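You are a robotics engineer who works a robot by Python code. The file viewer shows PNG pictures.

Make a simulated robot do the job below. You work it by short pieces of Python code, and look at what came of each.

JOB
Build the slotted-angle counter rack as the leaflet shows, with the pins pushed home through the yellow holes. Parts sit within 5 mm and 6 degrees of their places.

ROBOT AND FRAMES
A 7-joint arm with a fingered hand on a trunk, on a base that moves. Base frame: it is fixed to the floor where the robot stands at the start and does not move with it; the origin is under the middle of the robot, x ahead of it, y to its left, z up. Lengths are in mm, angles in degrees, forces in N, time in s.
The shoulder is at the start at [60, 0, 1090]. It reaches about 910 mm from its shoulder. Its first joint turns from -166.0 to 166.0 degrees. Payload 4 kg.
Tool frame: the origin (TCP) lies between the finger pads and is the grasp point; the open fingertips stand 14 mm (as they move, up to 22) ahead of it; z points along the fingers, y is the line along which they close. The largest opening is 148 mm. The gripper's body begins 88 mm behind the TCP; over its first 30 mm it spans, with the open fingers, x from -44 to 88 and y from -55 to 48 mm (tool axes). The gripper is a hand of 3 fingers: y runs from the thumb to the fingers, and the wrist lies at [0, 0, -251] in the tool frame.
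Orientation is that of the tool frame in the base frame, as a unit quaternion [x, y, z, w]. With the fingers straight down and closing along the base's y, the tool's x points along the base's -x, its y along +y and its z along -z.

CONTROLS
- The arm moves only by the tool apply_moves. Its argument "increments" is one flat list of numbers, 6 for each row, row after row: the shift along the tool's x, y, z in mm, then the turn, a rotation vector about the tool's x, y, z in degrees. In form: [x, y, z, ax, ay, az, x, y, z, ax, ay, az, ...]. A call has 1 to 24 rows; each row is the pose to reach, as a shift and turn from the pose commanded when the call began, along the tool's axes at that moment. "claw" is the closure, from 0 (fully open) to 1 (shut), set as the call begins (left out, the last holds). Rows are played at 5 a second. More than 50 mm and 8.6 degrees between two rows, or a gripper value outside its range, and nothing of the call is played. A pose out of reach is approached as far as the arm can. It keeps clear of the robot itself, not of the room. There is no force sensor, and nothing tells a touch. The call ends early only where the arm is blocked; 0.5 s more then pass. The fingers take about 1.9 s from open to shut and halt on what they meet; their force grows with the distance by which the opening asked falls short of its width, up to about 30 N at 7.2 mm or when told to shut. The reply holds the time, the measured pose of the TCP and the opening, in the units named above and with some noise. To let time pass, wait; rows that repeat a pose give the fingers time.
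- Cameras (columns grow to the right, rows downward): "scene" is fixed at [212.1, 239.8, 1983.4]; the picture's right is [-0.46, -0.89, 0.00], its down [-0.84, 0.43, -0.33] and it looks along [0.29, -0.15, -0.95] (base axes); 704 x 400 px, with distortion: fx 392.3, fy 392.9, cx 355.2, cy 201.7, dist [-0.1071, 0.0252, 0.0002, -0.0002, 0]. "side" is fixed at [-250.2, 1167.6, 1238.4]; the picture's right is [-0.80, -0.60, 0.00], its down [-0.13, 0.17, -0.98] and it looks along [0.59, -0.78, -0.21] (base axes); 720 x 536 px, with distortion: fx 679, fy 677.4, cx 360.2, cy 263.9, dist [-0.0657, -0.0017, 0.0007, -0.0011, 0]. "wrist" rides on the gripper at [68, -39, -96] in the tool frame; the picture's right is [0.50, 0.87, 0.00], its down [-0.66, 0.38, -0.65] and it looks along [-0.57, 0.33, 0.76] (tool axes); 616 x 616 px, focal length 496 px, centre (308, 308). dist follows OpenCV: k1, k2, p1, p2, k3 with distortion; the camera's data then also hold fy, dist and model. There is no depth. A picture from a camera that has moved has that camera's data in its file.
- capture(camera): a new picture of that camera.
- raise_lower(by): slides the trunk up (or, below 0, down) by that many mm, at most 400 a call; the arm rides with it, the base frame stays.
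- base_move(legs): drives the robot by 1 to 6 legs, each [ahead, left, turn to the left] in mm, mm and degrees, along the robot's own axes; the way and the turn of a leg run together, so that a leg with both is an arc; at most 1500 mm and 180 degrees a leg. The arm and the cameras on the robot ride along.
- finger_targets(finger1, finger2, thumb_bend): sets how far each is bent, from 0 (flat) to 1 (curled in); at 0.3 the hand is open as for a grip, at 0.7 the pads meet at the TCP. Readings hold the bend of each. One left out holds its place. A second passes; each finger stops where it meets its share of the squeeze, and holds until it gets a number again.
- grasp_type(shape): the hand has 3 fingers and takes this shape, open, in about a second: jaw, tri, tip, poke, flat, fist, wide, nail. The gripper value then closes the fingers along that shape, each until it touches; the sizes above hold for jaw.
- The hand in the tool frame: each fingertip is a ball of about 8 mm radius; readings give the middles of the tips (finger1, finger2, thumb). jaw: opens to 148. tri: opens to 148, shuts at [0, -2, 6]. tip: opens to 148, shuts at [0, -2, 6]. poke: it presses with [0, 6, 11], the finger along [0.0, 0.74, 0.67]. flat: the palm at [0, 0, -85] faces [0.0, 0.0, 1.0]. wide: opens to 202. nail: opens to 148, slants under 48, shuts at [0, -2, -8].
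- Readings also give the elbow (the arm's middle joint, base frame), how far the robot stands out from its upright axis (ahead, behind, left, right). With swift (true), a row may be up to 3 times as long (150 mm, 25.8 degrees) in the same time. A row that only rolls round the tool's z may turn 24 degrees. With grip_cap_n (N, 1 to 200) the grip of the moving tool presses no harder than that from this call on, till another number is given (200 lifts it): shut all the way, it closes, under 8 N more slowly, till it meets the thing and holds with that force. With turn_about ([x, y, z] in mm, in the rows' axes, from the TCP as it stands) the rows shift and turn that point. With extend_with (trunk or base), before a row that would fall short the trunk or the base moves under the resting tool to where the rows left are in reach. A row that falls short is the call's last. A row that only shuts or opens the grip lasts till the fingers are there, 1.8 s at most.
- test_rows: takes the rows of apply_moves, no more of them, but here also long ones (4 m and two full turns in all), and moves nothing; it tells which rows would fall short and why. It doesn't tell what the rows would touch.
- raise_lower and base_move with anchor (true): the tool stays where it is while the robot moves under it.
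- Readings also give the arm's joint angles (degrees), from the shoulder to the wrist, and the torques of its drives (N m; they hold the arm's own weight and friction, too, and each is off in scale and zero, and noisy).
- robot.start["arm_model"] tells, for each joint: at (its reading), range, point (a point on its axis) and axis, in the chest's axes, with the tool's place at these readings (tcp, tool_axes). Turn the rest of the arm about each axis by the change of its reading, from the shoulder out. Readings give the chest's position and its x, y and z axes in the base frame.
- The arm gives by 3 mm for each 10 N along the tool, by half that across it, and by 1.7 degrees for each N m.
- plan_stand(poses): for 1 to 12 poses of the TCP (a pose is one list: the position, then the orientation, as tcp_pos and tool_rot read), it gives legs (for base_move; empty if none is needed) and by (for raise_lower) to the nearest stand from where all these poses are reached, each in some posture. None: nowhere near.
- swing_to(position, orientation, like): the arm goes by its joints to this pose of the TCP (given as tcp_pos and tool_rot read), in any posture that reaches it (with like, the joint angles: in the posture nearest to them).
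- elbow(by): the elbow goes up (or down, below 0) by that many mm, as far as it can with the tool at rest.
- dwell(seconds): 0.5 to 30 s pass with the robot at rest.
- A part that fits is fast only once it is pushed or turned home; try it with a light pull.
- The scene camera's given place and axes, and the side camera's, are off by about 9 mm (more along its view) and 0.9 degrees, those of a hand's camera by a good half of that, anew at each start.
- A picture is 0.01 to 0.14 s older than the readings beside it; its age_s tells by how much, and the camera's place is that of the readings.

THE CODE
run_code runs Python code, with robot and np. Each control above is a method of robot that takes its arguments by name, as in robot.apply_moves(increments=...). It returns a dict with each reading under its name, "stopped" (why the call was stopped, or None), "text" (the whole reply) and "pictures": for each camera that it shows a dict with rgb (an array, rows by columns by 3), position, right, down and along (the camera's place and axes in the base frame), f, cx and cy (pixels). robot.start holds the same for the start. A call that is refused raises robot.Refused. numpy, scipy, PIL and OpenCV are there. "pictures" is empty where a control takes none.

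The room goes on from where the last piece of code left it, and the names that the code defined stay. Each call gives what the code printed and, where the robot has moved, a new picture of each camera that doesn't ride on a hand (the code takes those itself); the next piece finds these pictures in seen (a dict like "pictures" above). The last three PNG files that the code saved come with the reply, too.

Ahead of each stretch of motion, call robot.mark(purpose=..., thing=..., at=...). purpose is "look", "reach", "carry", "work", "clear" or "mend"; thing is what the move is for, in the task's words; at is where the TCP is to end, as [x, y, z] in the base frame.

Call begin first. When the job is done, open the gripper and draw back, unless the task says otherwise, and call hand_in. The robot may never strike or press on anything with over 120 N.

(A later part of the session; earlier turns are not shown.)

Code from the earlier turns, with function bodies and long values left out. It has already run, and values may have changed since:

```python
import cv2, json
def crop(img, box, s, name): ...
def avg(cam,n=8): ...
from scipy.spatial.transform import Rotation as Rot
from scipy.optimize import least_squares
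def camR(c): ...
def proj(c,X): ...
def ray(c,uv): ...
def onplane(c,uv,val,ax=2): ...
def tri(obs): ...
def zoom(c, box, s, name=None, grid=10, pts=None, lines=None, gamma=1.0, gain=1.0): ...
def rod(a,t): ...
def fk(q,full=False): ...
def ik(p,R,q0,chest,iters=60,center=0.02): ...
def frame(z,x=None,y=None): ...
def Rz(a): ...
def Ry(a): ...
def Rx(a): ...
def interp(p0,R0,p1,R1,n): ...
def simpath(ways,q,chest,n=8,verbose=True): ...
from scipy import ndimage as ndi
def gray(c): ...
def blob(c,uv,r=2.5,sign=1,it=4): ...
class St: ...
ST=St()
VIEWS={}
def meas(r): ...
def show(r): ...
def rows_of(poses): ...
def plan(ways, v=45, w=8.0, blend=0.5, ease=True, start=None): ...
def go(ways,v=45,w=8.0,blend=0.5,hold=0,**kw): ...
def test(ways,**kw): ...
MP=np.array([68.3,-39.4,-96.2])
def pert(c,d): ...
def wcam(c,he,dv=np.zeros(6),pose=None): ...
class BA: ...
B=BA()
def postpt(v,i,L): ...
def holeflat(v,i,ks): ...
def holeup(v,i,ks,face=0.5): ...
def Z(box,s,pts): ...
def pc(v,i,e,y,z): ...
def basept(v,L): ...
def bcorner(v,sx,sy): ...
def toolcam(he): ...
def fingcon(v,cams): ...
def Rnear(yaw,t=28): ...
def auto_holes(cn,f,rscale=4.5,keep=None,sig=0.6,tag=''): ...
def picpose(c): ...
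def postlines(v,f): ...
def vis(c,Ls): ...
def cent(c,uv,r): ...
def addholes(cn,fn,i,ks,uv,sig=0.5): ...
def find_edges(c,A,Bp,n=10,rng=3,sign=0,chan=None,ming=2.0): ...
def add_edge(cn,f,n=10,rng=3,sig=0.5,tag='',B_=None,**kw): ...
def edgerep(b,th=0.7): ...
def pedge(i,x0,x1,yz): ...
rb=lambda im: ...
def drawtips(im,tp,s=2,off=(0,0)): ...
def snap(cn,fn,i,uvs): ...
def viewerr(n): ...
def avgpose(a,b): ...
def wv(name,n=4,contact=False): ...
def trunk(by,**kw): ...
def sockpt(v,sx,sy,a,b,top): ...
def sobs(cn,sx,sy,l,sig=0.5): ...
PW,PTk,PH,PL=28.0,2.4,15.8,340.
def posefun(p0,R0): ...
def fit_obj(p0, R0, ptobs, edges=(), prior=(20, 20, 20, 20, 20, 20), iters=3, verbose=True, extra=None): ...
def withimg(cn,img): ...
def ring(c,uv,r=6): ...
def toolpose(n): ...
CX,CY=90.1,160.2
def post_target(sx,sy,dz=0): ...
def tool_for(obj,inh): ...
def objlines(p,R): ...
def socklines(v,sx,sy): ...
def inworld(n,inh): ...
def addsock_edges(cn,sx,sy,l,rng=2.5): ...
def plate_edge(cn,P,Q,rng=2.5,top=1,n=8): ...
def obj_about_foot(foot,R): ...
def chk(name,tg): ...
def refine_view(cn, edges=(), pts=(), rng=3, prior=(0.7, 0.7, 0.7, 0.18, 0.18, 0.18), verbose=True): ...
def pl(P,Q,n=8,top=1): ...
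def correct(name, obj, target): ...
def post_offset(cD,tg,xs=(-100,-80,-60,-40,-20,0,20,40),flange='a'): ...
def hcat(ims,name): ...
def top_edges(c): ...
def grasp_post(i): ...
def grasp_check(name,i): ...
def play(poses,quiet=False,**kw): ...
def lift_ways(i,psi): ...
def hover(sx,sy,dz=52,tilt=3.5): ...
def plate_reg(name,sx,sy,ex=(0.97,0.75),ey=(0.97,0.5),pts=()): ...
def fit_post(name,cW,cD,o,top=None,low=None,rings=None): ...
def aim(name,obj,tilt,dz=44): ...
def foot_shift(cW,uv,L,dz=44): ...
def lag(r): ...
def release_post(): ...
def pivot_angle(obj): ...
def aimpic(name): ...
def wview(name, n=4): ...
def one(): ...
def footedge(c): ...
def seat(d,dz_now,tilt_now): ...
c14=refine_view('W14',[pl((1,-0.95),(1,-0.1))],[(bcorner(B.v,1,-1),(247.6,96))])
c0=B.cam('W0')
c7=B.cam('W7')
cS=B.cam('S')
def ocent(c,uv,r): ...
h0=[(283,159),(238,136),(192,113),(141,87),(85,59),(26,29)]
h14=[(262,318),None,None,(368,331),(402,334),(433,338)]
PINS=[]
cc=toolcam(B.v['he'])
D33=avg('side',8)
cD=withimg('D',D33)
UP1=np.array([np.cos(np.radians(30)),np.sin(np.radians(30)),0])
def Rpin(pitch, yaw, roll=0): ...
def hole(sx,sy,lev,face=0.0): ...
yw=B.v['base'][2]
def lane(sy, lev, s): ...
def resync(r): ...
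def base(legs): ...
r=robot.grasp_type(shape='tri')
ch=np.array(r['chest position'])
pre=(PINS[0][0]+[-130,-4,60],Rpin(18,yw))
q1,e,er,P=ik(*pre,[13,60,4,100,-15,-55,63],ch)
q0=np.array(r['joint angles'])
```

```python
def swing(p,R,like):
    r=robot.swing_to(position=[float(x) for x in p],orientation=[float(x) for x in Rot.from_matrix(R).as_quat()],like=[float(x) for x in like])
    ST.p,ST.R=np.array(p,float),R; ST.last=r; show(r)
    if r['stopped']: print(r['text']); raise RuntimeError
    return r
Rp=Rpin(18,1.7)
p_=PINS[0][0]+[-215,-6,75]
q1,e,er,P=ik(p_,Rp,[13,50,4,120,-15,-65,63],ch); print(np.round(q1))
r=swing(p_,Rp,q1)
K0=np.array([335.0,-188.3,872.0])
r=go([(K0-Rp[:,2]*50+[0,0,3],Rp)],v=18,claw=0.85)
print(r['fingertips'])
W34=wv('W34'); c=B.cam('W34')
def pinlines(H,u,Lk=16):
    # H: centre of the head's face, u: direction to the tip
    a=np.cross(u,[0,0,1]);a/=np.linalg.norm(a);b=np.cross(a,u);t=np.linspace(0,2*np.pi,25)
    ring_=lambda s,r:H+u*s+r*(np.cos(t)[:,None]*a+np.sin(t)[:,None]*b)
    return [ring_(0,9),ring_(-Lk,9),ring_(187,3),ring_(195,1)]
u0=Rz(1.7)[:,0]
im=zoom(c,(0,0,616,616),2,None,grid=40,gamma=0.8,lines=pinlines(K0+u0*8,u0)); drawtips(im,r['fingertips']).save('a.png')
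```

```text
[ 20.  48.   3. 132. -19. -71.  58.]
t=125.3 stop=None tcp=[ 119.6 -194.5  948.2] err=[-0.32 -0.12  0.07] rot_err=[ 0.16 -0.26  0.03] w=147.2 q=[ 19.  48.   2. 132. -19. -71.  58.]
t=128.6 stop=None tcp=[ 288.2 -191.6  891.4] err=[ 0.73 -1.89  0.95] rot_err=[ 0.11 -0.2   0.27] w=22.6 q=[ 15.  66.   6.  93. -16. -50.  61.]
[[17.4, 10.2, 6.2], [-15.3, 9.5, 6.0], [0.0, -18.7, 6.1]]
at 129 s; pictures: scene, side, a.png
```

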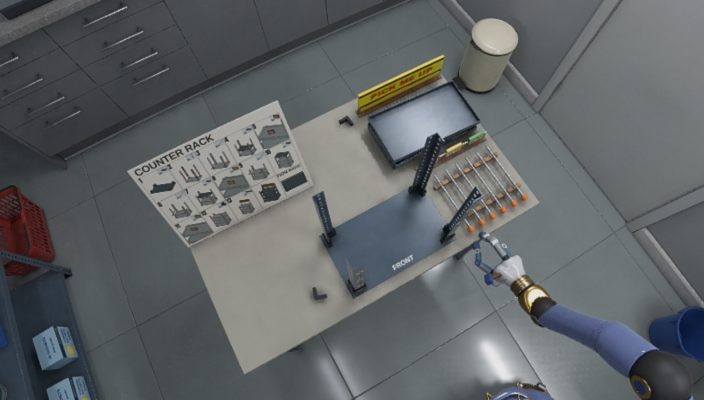

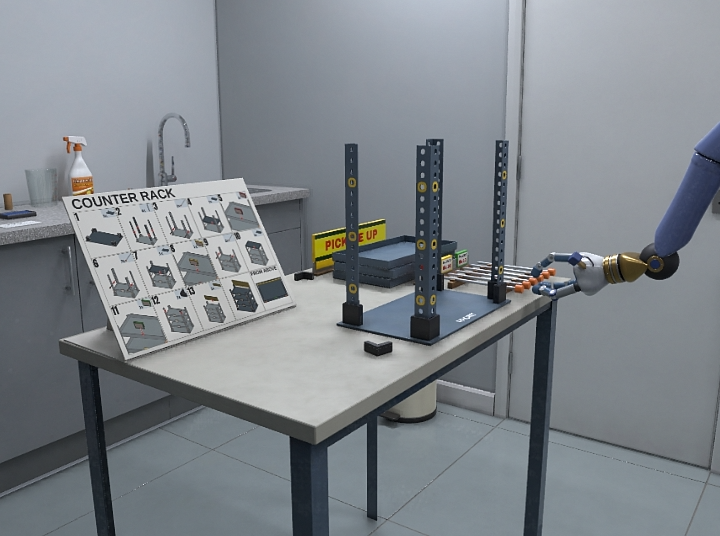

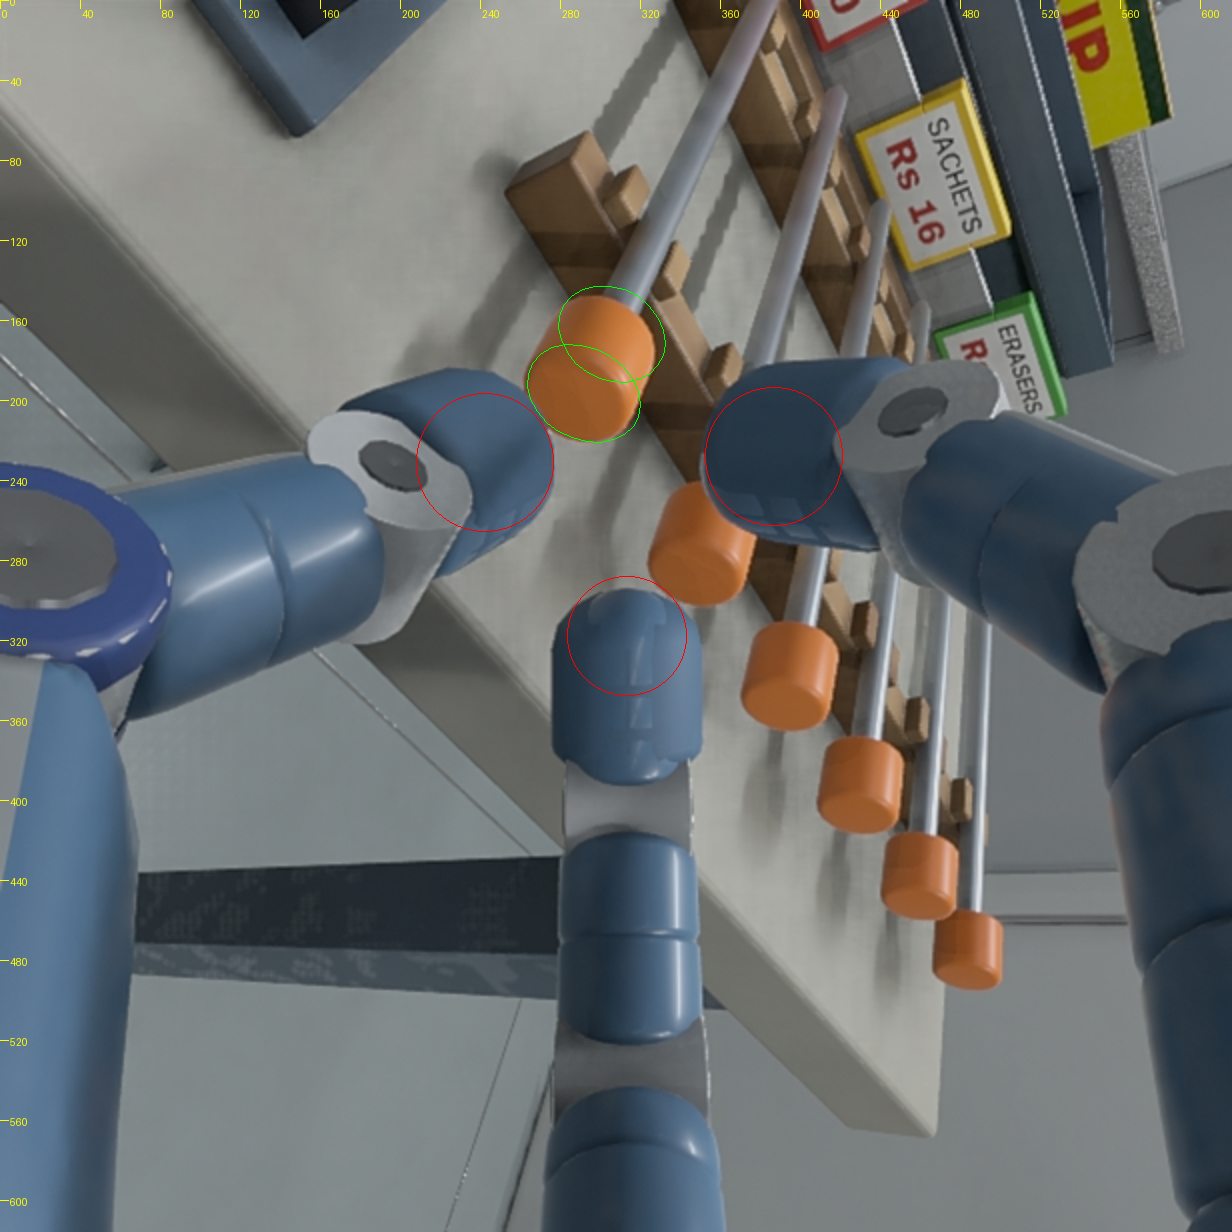

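```python
c34=refine_view('W34',[pl((-1,-0.99),(-1,-0.8),5,top=0)],[(bcorner(B.v,-1,-1)-[0,0,B.v['bd'][2]],(149.5,69.5))])
def knob_outline(c,C,u,Lk=14,Rk=9,ch=1.0):
    a=np.cross(u,[0,0,1]);a/=np.linalg.norm(a);b=np.cross(a,u);t=np.linspace(0,2*np.pi,48,endpoint=False)
    cs=np.cos(t)[:,None]*a+np.sin(t)[:,None]*b
    X=np.concatenate([C+u*s+r*cs for s,r in[(Lk/2,Rk-ch),(Lk/2-ch,Rk),(-Lk/2+ch,Rk),(-Lk/2,Rk-ch)]])
    return cv2.convexHull(proj(c,X).astype(np.float32))
def orange_contour(c,uv,r):
    im=c['f32']; g=(im[...,0]-im[...,2]); u,v=uv; ys,xs=np.mgrid[-r:r+.01:0.25,-r:r+.01:0.25]
    val=ndi.map_coordinates(g,[v-.5+ys,u-.5+xs],order=1); n=val.shape[0]//2
    lab,_=ndi.label(val>max(45,val.max()*0.42)); m=lab==lab[n,n]
    cs=cv2.findContours(m.astype(np.uint8),cv2.RETR_EXTERNAL,cv2.CHAIN_APPROX_NONE)[0][0][::8,0]
    return cs*0.25+[u-r,v-r]
def fit_knob(views,C0,u,free_size=False):
    cons=[(c,orange_contour(c,uv,r)) for c,uv,r in views]
    def res(x):
        o=[]
        for c,P in cons:
            h=knob_outline(c,x[:3],u,*(x[3:5] if free_size else (KL,KR)))
            o+=[cv2.pointPolygonTest(h,(float(p[0]),float(p[1])),True) for p in P]
        return np.array(o)
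    r=least_squares(res,np.r_[C0,[14,9] if free_size else []],diff_step=None,x_scale=1,loss='soft_l1',f_scale=0.5,jac=lambda x:np.array([(res(x+e)-res(x-e))/0.2 for e in np.eye(len(x))*0.1]).T)
    return r.x,np.sqrt(np.mean(r.fun**2))
h34=[(295,184),(350,272),(395,337),(431,392),(460,437),(484,475)]
print(fit_knob([(c34,h34[0],48),(c0,h0[0],22),(c14,h14[0],14)],K0,u0,True))
print(fit_knob([(c34,h34[3],34),(c0,h0[3],22),(c14,h14[3],14)],PINS[3][0],u0,True))
KL,KR=14,8.9
KN=[]
for i in range(6):
    vs=[(c34,h34[i],48 if i<2 else 30),(c0,h0[i],24)]+([(c14,h14[i],14)] if h14[i] else [])
    x,e=fit_knob(vs,PINS[i][0],u0); KN.append(x); print(i,x,round(e,2))
```

```text
vedge 3 0.31 0.6; vpt [-7.63  0.53];
view delta [ 0.39  0.55  0.43  0.12 -0.04 -0.05]
(array([ 335.3 , -188.23,  871.33,   15.65,    8.6 ]), np.float64(0.8069609901121425))
(array([ 338.64, -306.89,  871.3 ,   15.6 ,    8.62]), np.float64(0.7386425171572))
0 [ 335.2  -188.17  871.41] 1.0
1 [ 336.39 -228.63  870.56] 3.24
2 [ 337.46 -266.85  871.29] 1.01
3 [ 338.46 -306.86  871.33] 0.98
4 [ 339.16 -347.97  871.69] 3.98
5 [ 341.23 -388.01  870.59] 5.73
at 129 s; pictures: none, as the robot has not moved
```

```python
KL,KR=15.7,8.65
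KN=[np.array([335.3,-188.2,871.3]),np.array([336.5,-228.0,871.3]),np.array([337.5,-266.9,871.3]),np.array([338.6,-306.9,871.3]),np.array([339.7,-347.9,871.3]),np.array([340.8,-388.0,871.3])]
def tcp_at(G,R): return G-R[:,2]*6
Rp=Rpin(16,1.7); G=KN[0]-u0*1.0+[-0.7,0.3,0.5]
r=go([(tcp_at(G,Rp),Rp)],v=14)
W35=wv('W35')
r=play([(ST.p,Rp)],claw=1.0); print(r['fingertips'],r['bend'])
W36=wv('W36')
robot.mark(purpose='carry',thing='first pin to the lowest yellow holes on the right',at=list(np.round(lane(-1,0,0)[0])))
R2=Rpin(-3,1.7)
r=go([(tcp_at(G+[0,0,8],Rpin(10,1.7)),Rpin(10,1.7)),(tcp_at(G+[-2,0,20],Rpin(0,1.7)),Rpin(0,1.7)),(tcp_at(G+[-25,0,50],R2),R2)],v=14,w=4,blend=0.3); print(r['fingertips'])
W37=wv('W37'); D37=avg('side',4)
hcat([zoom(VIEWS[n],(200,0,460,360),2.2,grid=40) for n in('W35','W36','W37')],'a.png')
zoom(D37,(430,220,610,320),7,'b.png')
```

```text
t=129.9 stop=None tcp=[ 327.  -186.8  873.8] err=[-0.84  1.3   0.35] rot_err=[ 0.05 -0.01  0.17] w=22.6 q=[ 14.  73.   6.  80. -16. -46.  61.]
settled after 3 captures 3.0
t=130.8 stop=None tcp=[ 326.6 -187.6  873.3] err=[-1.24  0.5  -0.15] rot_err=[ 0.03 -0.06  0.01] w=14.6 q=[ 14.  73.   6.  80. -16. -46.  61.]
[[9.3, 4.9, 5.5], [-13.7, 7.3, 4.6], [-0.1, -14.4, 5.6]] [0.68, 0.66, 0.65]
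settled after 4 captures 3.9
t=132.9 stop=None tcp=[ 302.  -188.1  922. ] err=[-0.61  0.01  0.51] rot_err=[0.03 0.1  0.  ] w=14.3 q=[ 15.  75.   6.  85. -16. -72.  59.]
[[8.6, 4.9, 4.5], [-12.3, 9.0, 5.1], [0.0, -15.6, 5.6]]
at 133 s; pictures: scene, side, a.png, b.png
```

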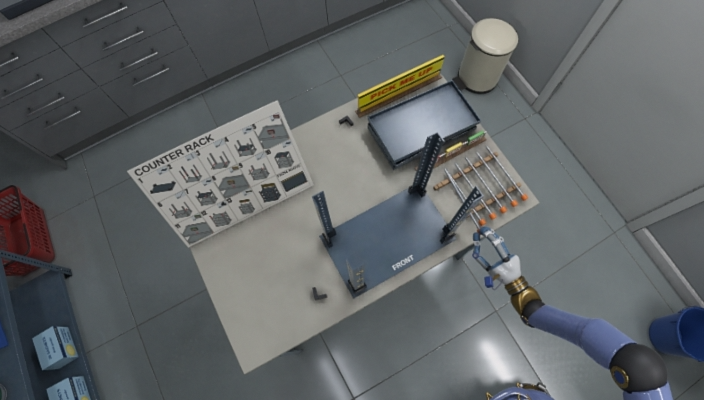

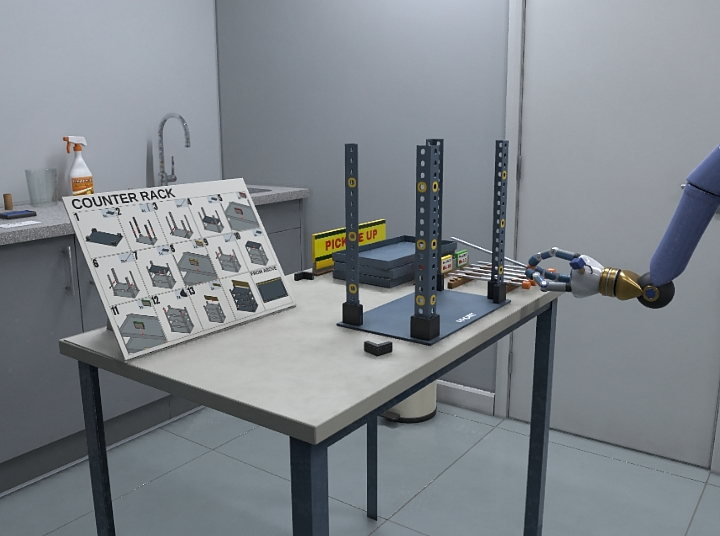

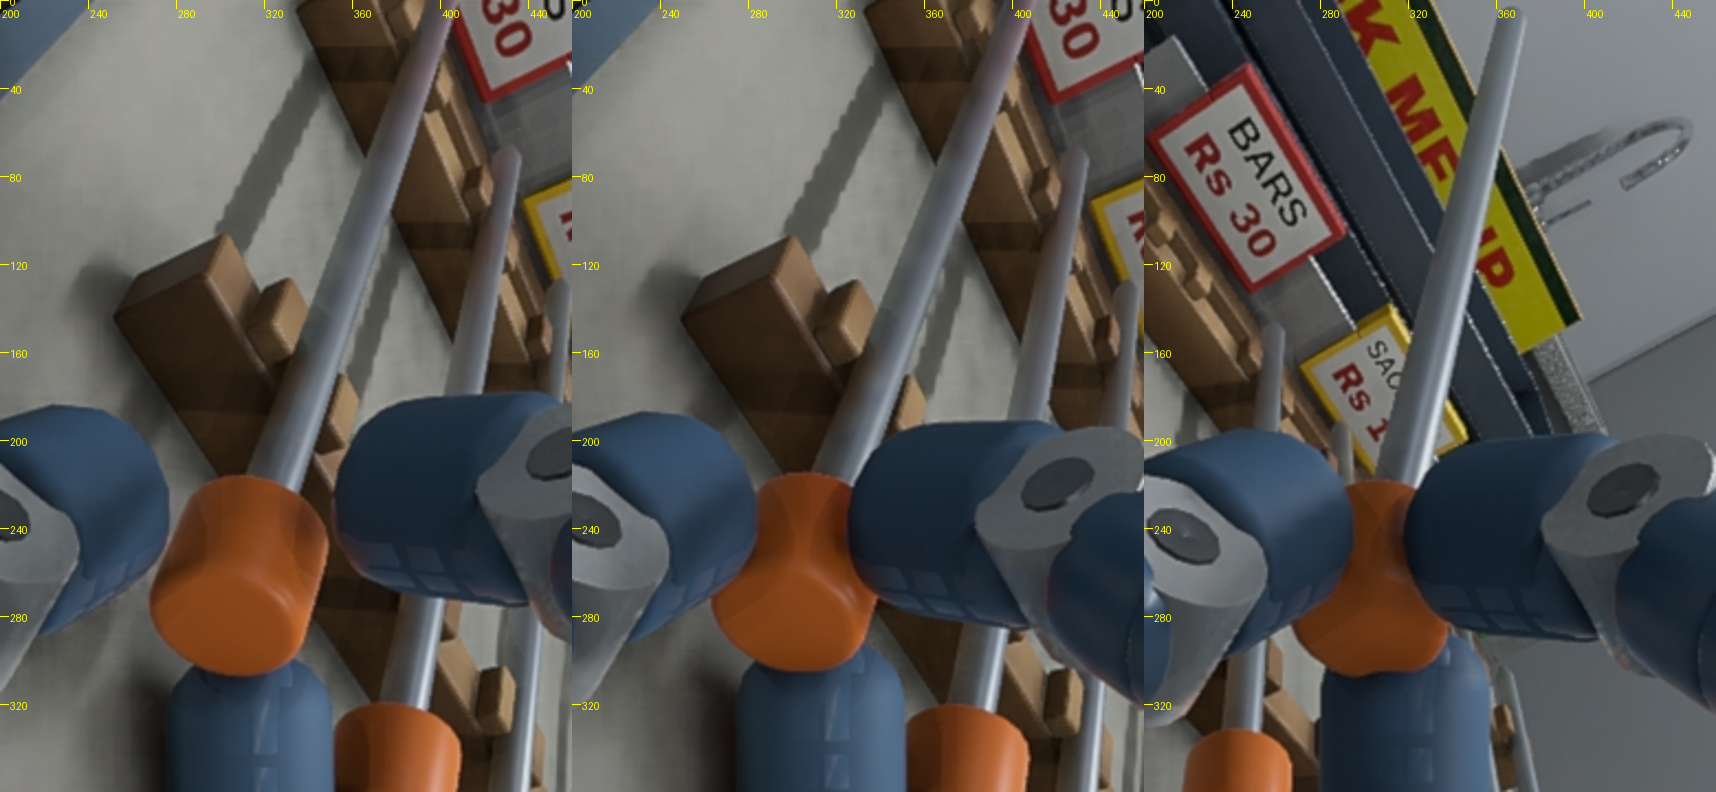

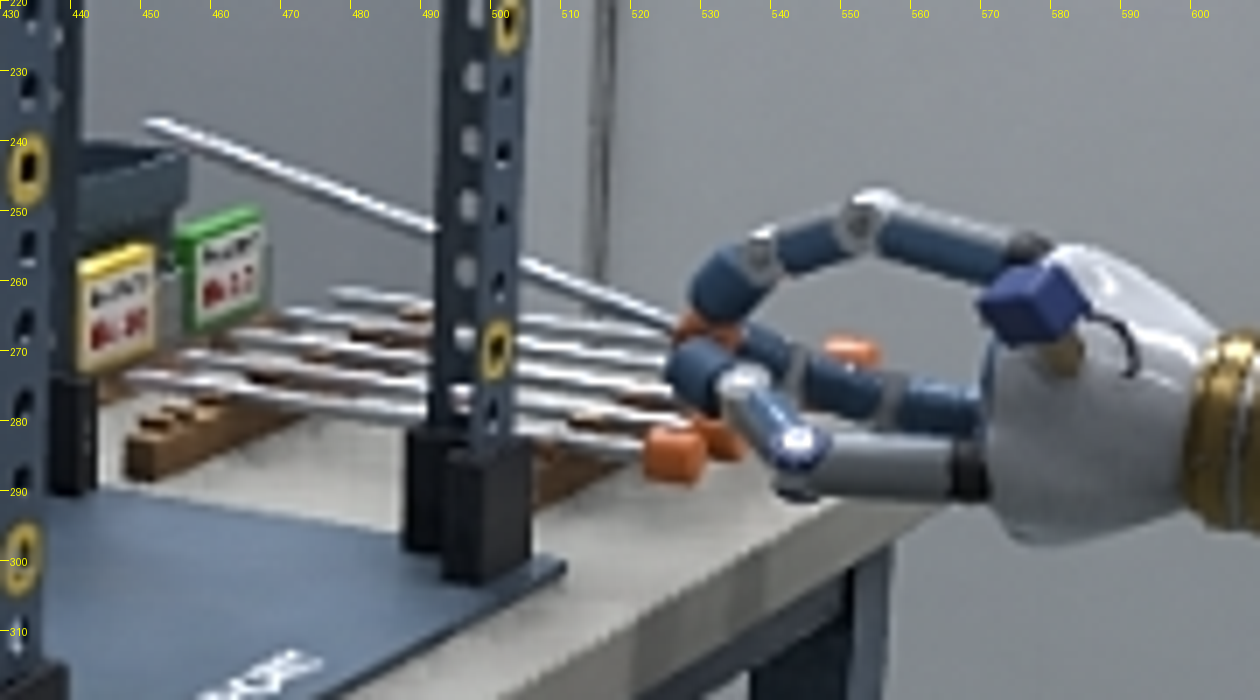

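```python
ax=Rz(yw)[:,0]
def lanepose(sy,lev,s,R): return hole(-1,sy,lev)-ax*(s+9)-R[:,2]*6,R
R2=Rpin(2,yw); ls=lanepose(-1,0,222,R2)
r=go([(np.array([140,-185,930.]),R2),ls],v=35,blend=0.5); print(r['fingertips'])
def shaft_edges(c,C,u,s0=22,s1=180,n=24,rng=4,RS=3.0):
    out=[]; o=np.array(c['position']); g=gray(c); im=c['f32']
    for s in np.linspace(s0,s1,n):
        X=C+u*s; nn=np.cross(u,X-o); nn/=np.linalg.norm(nn)
        for sg in(1,-1):
            p=proj(c,X+sg*RS*nn)[0]; q=proj(c,X+sg*(RS+.1)*nn)[0]; t=proj(c,X+sg*RS*nn+u*.1)[0]-p; t/=np.linalg.norm(t)
            d=np.array([-t[1],t[0]]); d*=np.sign(d@(q-p))
            if not(3<p[0]<g.shape[1]-3 and 3<p[1]<g.shape[0]-3): continue
            ss=np.arange(-rng-1,rng+1.01,0.125)
            dp=0
            for k in range(3):
                pr=np.mean([ndi.map_coordinates(im[...,k],[p[1]-.5+ss*d[1]+j*t[1],p[0]-.5+ss*d[0]+j*t[0]],order=1) for j in(-1,0,1)],0)
                dp=dp+(ndi.gaussian_filter1d(pr,4,order=1)*8)**2
            dp=np.sqrt(dp/3); j=np.argmax(dp[8:-8])+8
            if dp[j]>3 and j not in(8,len(ss)-9): out.append((sg,p+d*ss[j]))
    return out
def udir(a,b): v=np.array([np.tan(np.radians(a)),np.tan(np.radians(b)),1.]); return v/np.linalg.norm(v)
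def fit_pin_tool(name,tipuv,C0=None,verbose=True):
    c=toolcam(B.v['he']); c['f32']=VIEWS[name]['f32']; o=c['position']
    if C0 is None: C0=np.array([-1.0,-0.3,7.0])
    # start: ray through the tip at the pin's length
    _,v=ray(c,tipuv); w=o-C0; b=w@v; t=-b+np.sqrt(b*b-(w@w-203**2)); u=(o+v*t-C0)/203
    x=np.r_[C0,np.degrees(np.arctan2(u[0],u[2])),np.degrees(np.arctan2(u[1],u[2]))]
    for rng in(5,2.5,1.5):
        E=shaft_edges(c,x[:3],udir(*x[3:]),rng=rng); V=np.array([ray(c,p)[1] for s,p in E]); SG=np.array([s for s,p in E])
        def res(x):
            u=udir(*x[3:]); N=np.cross(u,V); N/=np.linalg.norm(N,axis=1)[:,None]
            dist=N@(o-x[:3]); 
            return np.r_[(dist-3.0*SG)/0.15,(x[:3]-C0)/[1.0,1.0,1.0],(proj(c,x[:3]+u*203)[0]-tipuv)/0.5]
        r=least_squares(res,x,loss='cauchy',f_scale=1.5); x=r.x
    if verbose: print('pin in tool: head',x[:3],'angles',x[3:],'n',len(E),'rms',np.median(np.abs(r.fun[:-5]*0.15)).round(2),'tip res',r.fun[-2:]*.5)
    return x[:3],udir(*x[3:])
W38=wv('W38'); t38=ST.last['clock']
r=robot.dwell(seconds=1.0); ST.last=r; W39=wv('W39')
hcat([zoom(VIEWS[n],(230,0,430,320),3.5,grid=20) for n in('W38','W39')],'a.png')
```

```text
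t=135.0 stop=None tcp=[ 107.2 -115.7  926.7] err=[-0.41 -0.94 -0.13] rot_err=[ 0.11 -0.11 -0.06] w=14.2 q=[  14.   66.   10.  129.  -11. -101.   48.]
[[6.8, 5.0, 3.9], [-11.4, 8.5, 4.9], [0.0, -15.6, 5.6]]
settled after 2 captures 2.9
at 136 s; pictures: scene, side, a.png
```

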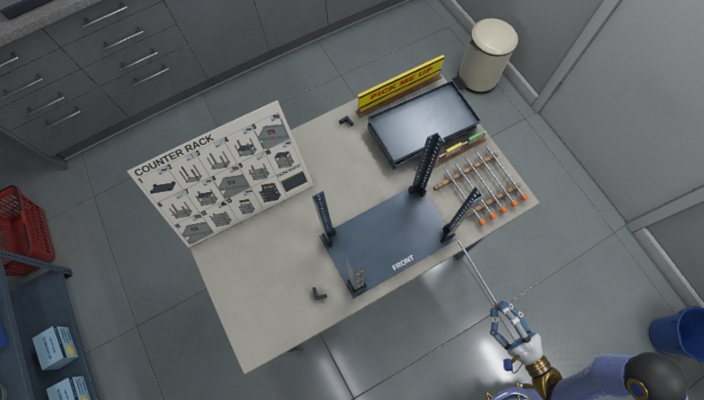

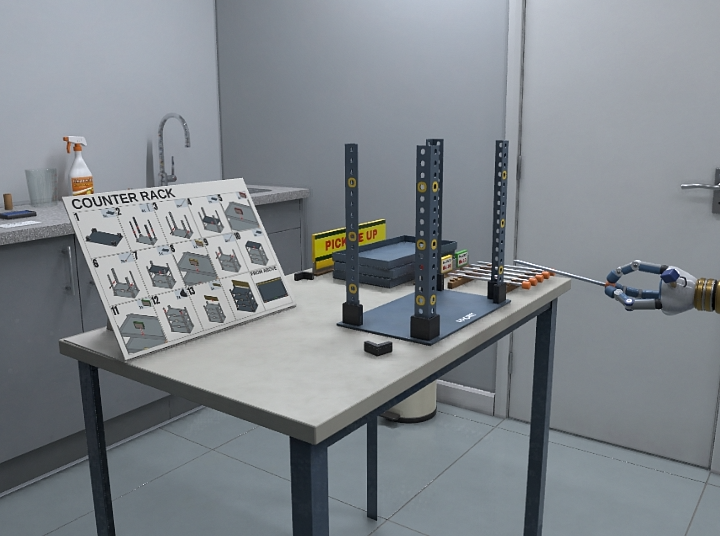

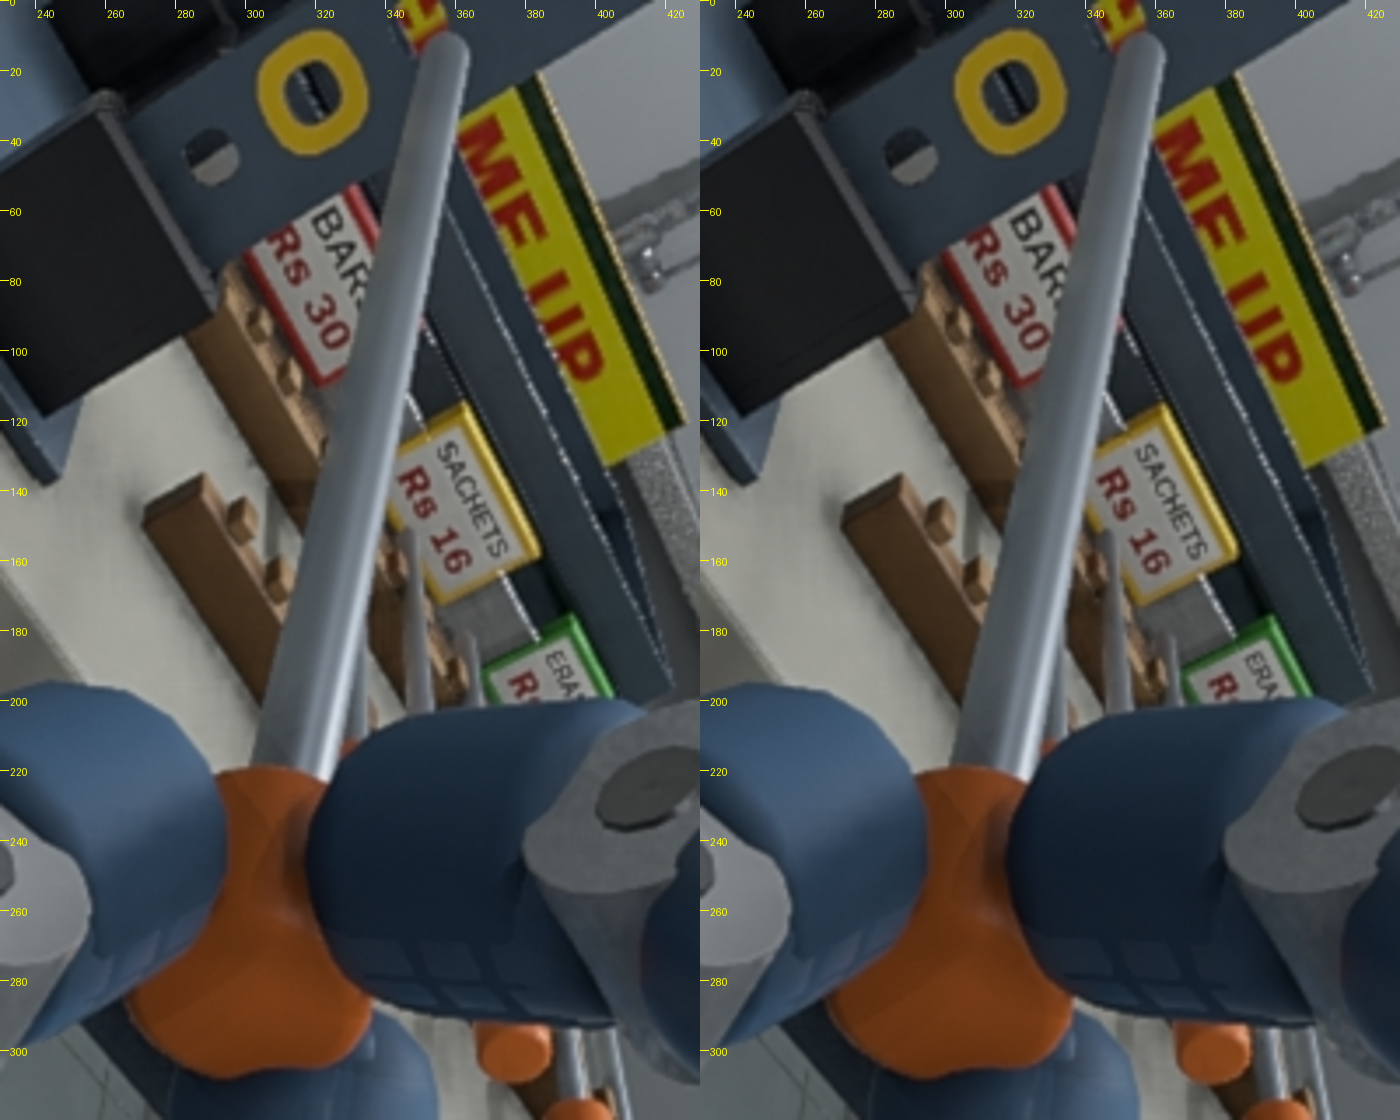

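```python
C38,u38=fit_pin_tool('W38',np.array([358.3,9.8])); Ct,ut=fit_pin_tool('W39',np.array([357.2,10.0]))
def ring2(c,uv,r):
    # centre of a yellow ring: centroid of its filled outline
    im=c['f32']; g=(im[...,0]+im[...,1])/2-im[...,2]; u,v=uv
    ys,xs=np.mgrid[-r:r+.01:0.25,-r:r+.01:0.25]; val=ndi.map_coordinates(g,[v-.5+ys,u-.5+xs],order=1)
    lab,n=ndi.label(val>np.percentile(val,85)*0.45); k=np.argmax(np.bincount(lab.ravel())[1:])+1
    m=ndi.binary_fill_holes(lab==k); return np.array([u+xs[m].mean(),v+ys[m].mean()]),m.sum()/16
def on_face(c,uv,P,n):
    o,v=ray(c,uv); return o+v*((P-o)@n)/(v@n)
cW=B.cam('W39'); uv,ar=ring2(cW,(319,26),21); Hf=on_face(cW,uv,hole(-1,-1,0),ax); print(uv,ar,'hole seen',Hf,'model',hole(-1,-1,0))
pt_,Rt=toolpose('W39'); Cw=pt_+Rt@Ct; uw=Rt@ut
print('head',Cw,'tip',Cw+uw*203,'pitch up',np.degrees(np.arcsin(uw[2])),'yaw',np.degrees(np.arctan2(uw[1],uw[0])))
D39=avg('side',6); S39=avg('scene',6); cD=withimg('D',D39); cS=withimg('S',S39)
def line_offsets(c,C,u,ss,sign=1,rng=4):
    g=gray(c); out=[]
    for s in ss:
        p=proj(c,C+u*s)[0]; t=proj(c,C+u*(s+1))[0]-p; sc=np.linalg.norm(t); t/=sc; d=np.array([-t[1],t[0]]); k=np.arange(-rng,rng+.01,0.125)
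        pr=np.mean([ndi.map_coordinates(g,[p[1]-.5+k*d[1]+j*t[1],p[0]-.5+k*d[0]+j*t[0]],order=1) for j in(-2,-1,0,1,2)],0)
        w=np.abs(pr-np.linspace(pr[0],pr[-1],len(pr))); out.append((w*k).sum()/w.sum()*((C+u*s-c['position'])@c['along'])/c['f'])
    return np.round(out,1)
print('side',line_offsets(cD,Cw,uw,range(30,200,25))); print('scene',line_offsets(cS,Cw,uw,range(30,200,25)))
a=zoom(cD,(490,250,630,300),8,lines=[[Cw+uw*s for s in(0,100,203)]]); a.save('a.png')
zoom(cS,(440,225,520,320),8,'b.png',lines=[[Cw+uw*s for s in(0,100,203)]])
```

```text
pin in tool: head [19.67 -9.34  6.27] angles [2.86 6.8 ] n 44 rms 0.12 tip res [ 1.27 -0.56]
pin in tool: head [14.98 -7.6   6.91] angles [6.19 5.38] n 43 rms 0.05 tip res [  4.51 -18.1 ]
[318.74  26.32] 837.5 hole seen [ 344.53 -109.04  926.91] model [ 344.52 -108.63  926.62]
head [ 114.36 -101.21  935.73] tip [ 316.22 -101.63  957.2 ] pitch up 6.0715861612865645 yaw -0.11989045485614659
side [-3.6 -3.  -2.7 -2.5 -2.1 -2.2 -2.1]
scene [0.8 0.6 1.9 3.7 2.  2.3 2.9]
at 136 s; pictures: a.png, b.png
```

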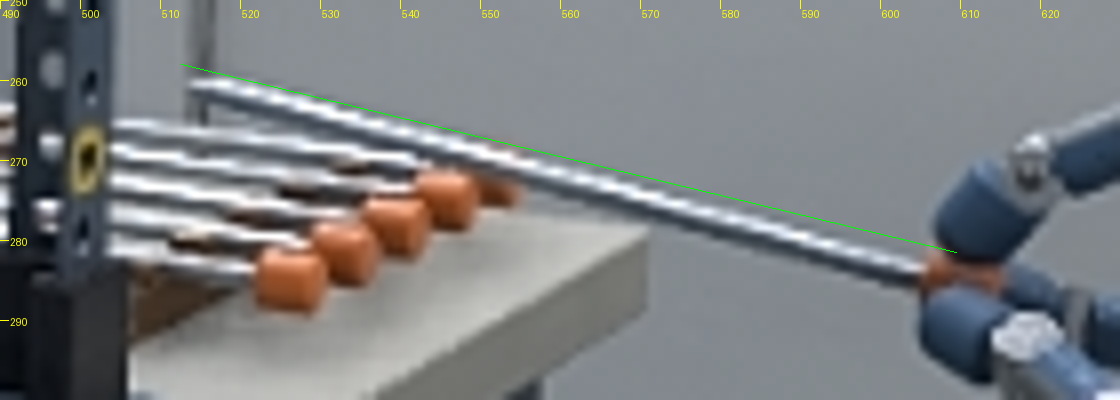

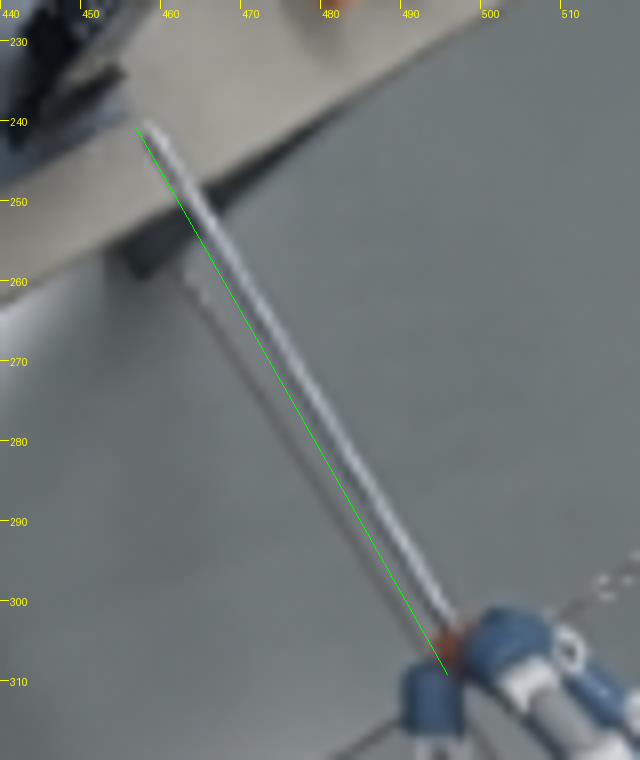

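```python
def head_from_tips(tp):
    tp=np.array(tp); 
    r=least_squares(lambda x:np.linalg.norm(tp[:,:2]-x[:2],axis=1)-x[2],[0,0,15]).x
    return np.array([r[0],r[1],tp[:,2].mean()+1.0]),r[2]
print(head_from_tips(ST.last['fingertips']))
def fit_pin_tool(name,tipuv,C0=None,verbose=True,sc=(0.8,0.8,1.0)):
    c=toolcam(B.v['he']); c['f32']=VIEWS[name]['f32']; o=c['position']
    if C0 is None: C0=head_from_tips(VIEWS[name]['tips'])[0]
    _,v=ray(c,tipuv); w=o-C0; b=w@v; t=-b+np.sqrt(b*b-(w@w-203**2)); u=(o+v*t-C0)/203
    x=np.r_[C0,np.degrees(np.arctan2(u[0],u[2])),np.degrees(np.arctan2(u[1],u[2])),3.1]
    for rng in(5,2.5,1.5):
        E=shaft_edges(c,x[:3],udir(*x[3:5]),rng=rng,RS=x[5]); V=np.array([ray(c,p)[1] for s,p in E]); SG=np.array([s for s,p in E])
        def res(x):
            u=udir(*x[3:5]); N=np.cross(u,V); N/=np.linalg.norm(N,axis=1)[:,None]
            e=(N@(o-x[:3])-x[5]*SG)/0.15; e=np.sign(e)*np.sqrt(np.log1p(e*e))
            return np.r_[e,(x[:3]-C0)/np.array(sc),(x[5]-3.1)/0.2,(proj(c,x[:3]+u*203)[0]-tipuv)/0.4]
        r=least_squares(res,x); x=r.x
    if verbose: print('pin in tool: head',x[:3],'angles',x[3:5],'R',x[5].round(2),'n',len(E),'tip res',r.fun[-2:]*.4)
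    return x[:3],udir(*x[3:5])
C38,u38=fit_pin_tool('W38',np.array([358.3,9.8])); Ct,ut=fit_pin_tool('W39',np.array([357.2,10.0]))
def pinworld(name,Ct,ut):
    pt_,Rt=toolpose(name); Cw=pt_+Rt@Ct; uw=Rt@ut
    print('head',Cw,'tip',Cw+uw*203,'pitch up',np.degrees(np.arcsin(uw[2])).round(2),'yaw',np.degrees(np.arctan2(uw[1],uw[0])).round(2)); return Cw,uw
Cw,uw=pinworld('W39',Ct,ut)
print('side',line_offsets(cD,Cw,uw,range(30,200,25))); print('scene',line_offsets(cS,Cw,uw,range(30,200,25)))
a=zoom(cD,(490,250,630,300),8,pts=[Cw+uw*s for s in range(0,204,29)]); b=zoom(cS,(440,225,520,320),6,pts=[Cw+uw*s for s in range(0,204,29)]); hcat([a,b],'a.png')
```

```text
(array([-4.14, -2.81,  5.8 ]), np.float64(13.441555778419927))
pin in tool: head [-4.   -2.2   5.52] angles [9.58 4.74] R 3.4 n 39 tip res [1.05 0.21]
pin in tool: head [-3.27 -1.    5.31] angles [9.21 4.17] R 3.5 n 43 tip res [0.36 0.06]
head [ 112.71 -116.06  923.25] tip [ 313.51 -107.43  951.82] pitch up 8.09 yaw 2.46
side [-0.7 -0.4 -0.8 -0.5 -0.7 -2.1 -1.8]
scene [-0.5 -0.4 -0.4 -0.2 -0.3  0.2  1. ]
at 136 s; pictures: a.png
```

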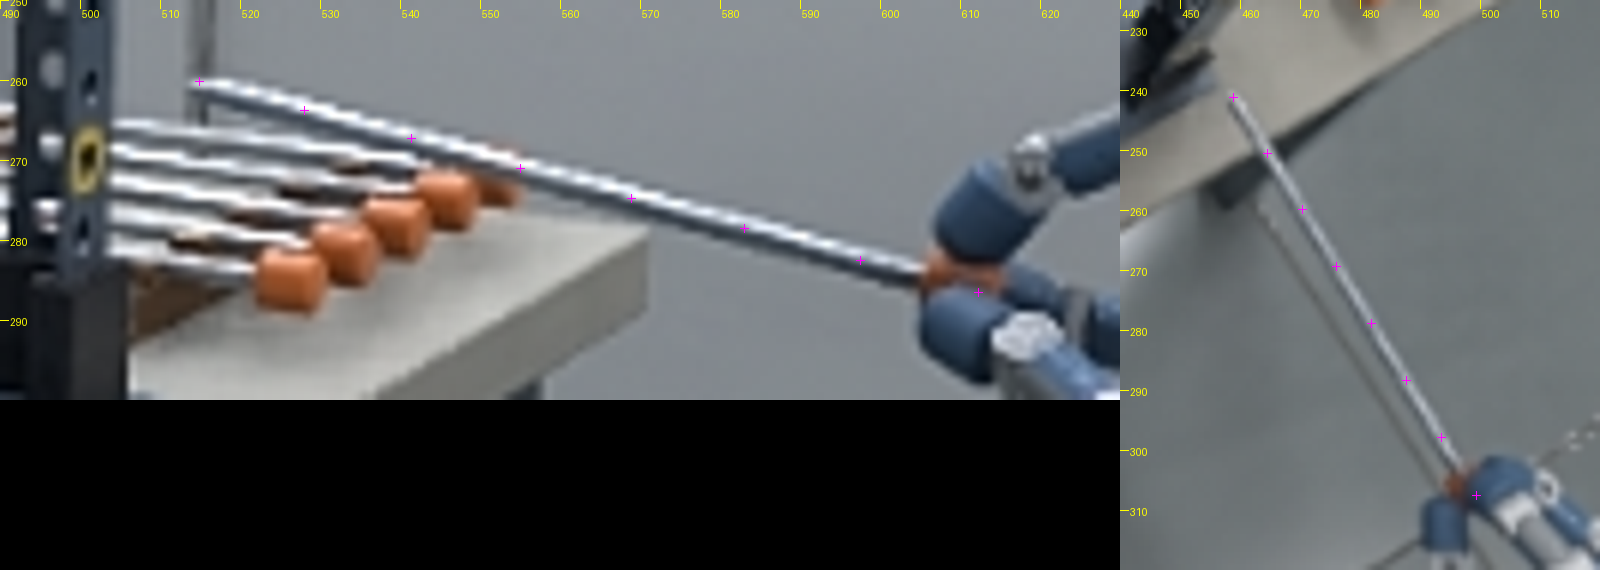

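```python
def fit_pin_tool(name,tipuv,C0,verbose=True,sc=(1.5,1.5,0.5)):
    c=toolcam(B.v['he']); c['f32']=VIEWS[name]['f32']; o=c['position']
    _,v=ray(c,tipuv); w=o-C0; b=w@v; t=-b+np.sqrt(b*b-(w@w-203**2)); u=(o+v*t-C0)/203
    x=np.r_[C0,np.degrees(np.arctan2(u[0],u[2])),np.degrees(np.arctan2(u[1],u[2])),3.5]
    for rng in(5,2.5,1.5):
        E=shaft_edges(c,x[:3],udir(*x[3:5]),rng=rng,RS=x[5]); V=np.array([ray(c,p)[1] for s,p in E]); SG=np.array([s for s,p in E])
        def res(x):
            u=udir(*x[3:5]); N=np.cross(u,V); N/=np.linalg.norm(N,axis=1)[:,None]
            e=(N@(o-x[:3])-x[5]*SG)/0.15; e=np.sign(e)*np.sqrt(np.log1p(e*e))
            return np.r_[e,(x[:3]-C0)/np.array(sc),(x[5]-3.5)/0.05,(proj(c,x[:3]+u*203)[0]-tipuv)/0.4]
        r=least_squares(res,x); x=r.x
    if verbose: print('pin in tool: head',x[:3],'angles',x[3:5],'R',x[5].round(2),'n',len(E),'tip res',r.fun[-2:]*.4)
    return x[:3],udir(*x[3:5])
Ct,ut=fit_pin_tool('W39',np.array([357.2,10.0]),np.array([-3.3,-1.5,8.3])); Cw,uw=pinworld('W39',Ct,ut)
print('side',line_offsets(cD,Cw,uw,range(30,200,25))); print('scene',line_offsets(cS,Cw,uw,range(30,200,25)))
def rot_between(a,b):
    v=np.cross(a,b); s=np.linalg.norm(v); return Rot.from_rotvec(v/s*np.arctan2(s,a@b)).as_matrix() if s>1e-9 else np.eye(3)
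def pin_cmd(name,Cw,uw,H,udes,s):
    # command that puts the pin on the line through H along udes, its head's face s mm before H
    pc,Rc=VIEWS[name]['cmd']; Rd=rot_between(uw,udes); return H-udes*(s+8)+Rd@(pc-Cw),Rd@Rc
r=go([pin_cmd('W39',Cw,uw,Hf,ax,201)],v=10,w=3); print(r['fingertips'])
W40=wv('W40'); cW=B.cam('W40')
zoom(cW,(315,0,395,70),12,'a.png',gamma=0.8,pts=[Hf,hole(1,-1,0,2.4)])
```

```text
pin in tool: head [-3.17 -0.49  8.27] angles [9.09 4.16] R 3.51 n 45 tip res [0.29 0.04]
head [ 115.69 -116.38  923.49] tip [ 316.55 -107.94  951.66] pitch up 7.98 yaw 2.41
side [-0.4 -0.1 -0.9 -0.3 -0.8 -1.8 -1.8]
scene [-0.6 -0.6 -0.8 -0.6 -0.9  0.2 -0.1]
t=137.2 stop=None tcp=[ 127.8 -112.4  931.2] err=[-0.29  0.3  -0.12] rot_err=[0.15 0.12 0.08] w=14.4 q=[ 14.  58.  12. 130.  -6. -86.  48.]
[[6.8, 5.0, 3.9], [-11.4, 8.5, 4.9], [0.0, -15.6, 5.6]]
settled after 2 captures 1.6
at 137 s; pictures: scene, side, a.png
```

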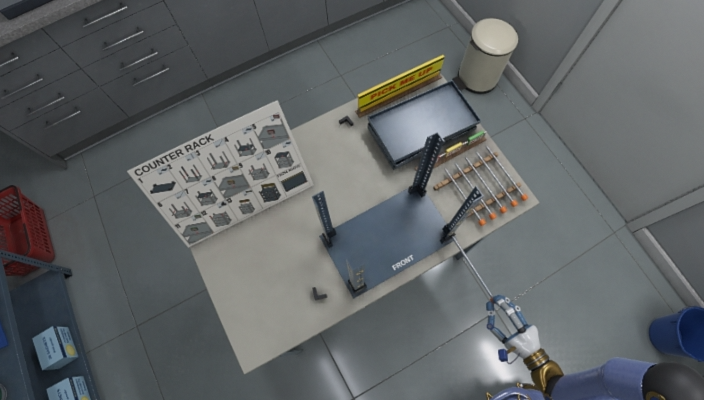

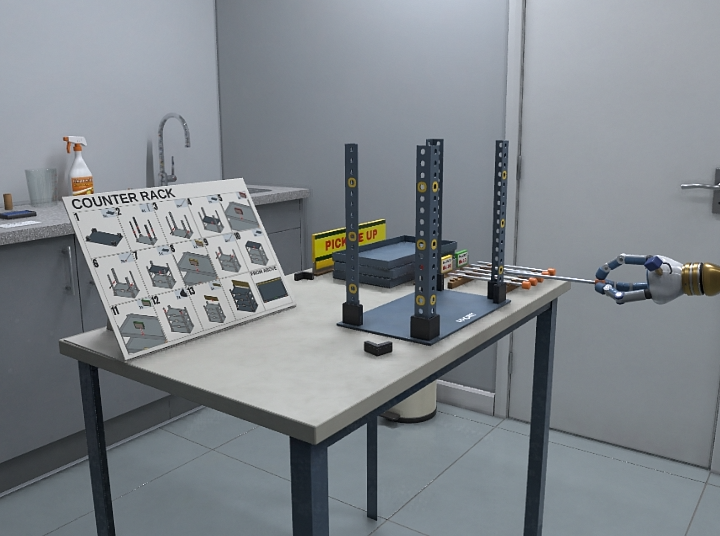

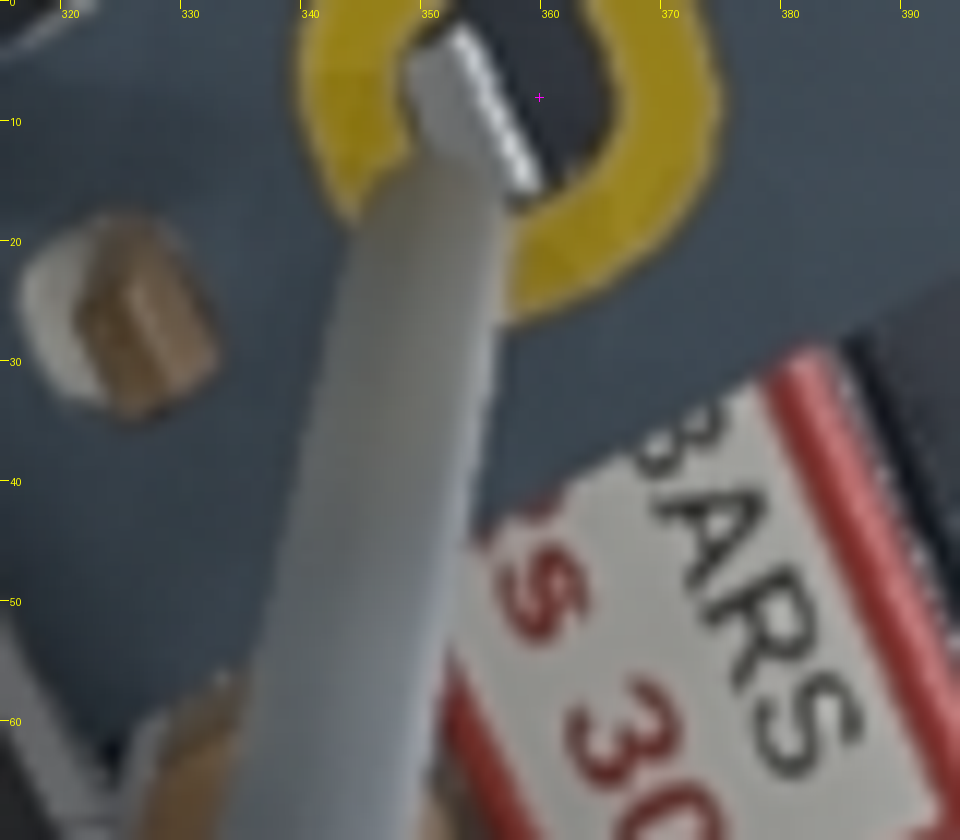

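```python
Ct,ut=fit_pin_tool('W40',np.array([352.3,14.3]),Ct); Cw,uw=pinworld('W40',Ct,ut)
Hf=on_face(cW,(357.5,7.3),hole(-1,-1,0),ax); print('hole',Hf)
udes=Rz(yw)@Ry(-0.35)[:,0]
a=pin_cmd('W40',Cw,uw,Hf+[0,0,0.3],udes,199)
b=pin_cmd('W40',Cw,uw,Hf+[0,0,0],udes,183)
robot.mark(purpose='work',thing='push the first pin through the yellow holes',at=list(np.round(lane(-1,0,0)[0])))
r=play([a,(a[0]*.6+b[0]*.4,a[1]),b])
err=meas(r)[0]-ST.p
if abs(err[0])<2.2:
    e=pin_cmd('W40',Cw,uw,Hf+[0,0,-0.7],udes,33)
    r=go([e],v=30); print(r['fingertips'],r['joint torques'])
W41=wv('W41'); cW=B.cam('W41')
zoom(cW,(300,0,380,70),12,'a.png',gamma=0.8,pts=[hole(1,-1,0,2.4)])
zoom(cW,(150,0,500,350),3,'b.png',gamma=0.8,grid=20,pts=[hole(1,-1,0,2.4),Hf])
```

```text
pin in tool: head [-3.49 -0.35  8.24] angles [8.29 3.73] R 3.51 n 41 tip res [-0.16 -0.07]
head [ 135.51 -113.91  926.67] tip [ 338.41 -108.47  923.1 ] pitch up -1.01 yaw 1.54
hole [ 344.51 -108.05  925.93]
t=138.2 stop=None tcp=[ 145.5 -112.   929. ] err=[-0.54 -0.22 -0.24] rot_err=[ 0.08 -0.24  0.01] w=14.4 q=[ 13.  60.  13. 126.  -6. -86.  48.]
t=139.9 stop=None tcp=[ 295.6 -108.4  929. ] err=[-0.39 -0.5  -0.45] rot_err=[ 0.18 -0.31  0.1 ] w=14.2 q=[ 11.  67.  14.  95.  -4. -61.  49.]
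[[8.4, 4.7, 5.0], [-11.4, 8.5, 4.9], [0.0, -15.6, 5.6]] [0.32, -28.37, 1.89, -4.09, -0.17, -0.67, -0.03]
at 140 s; pictures: scene, side, a.png, b.png
```

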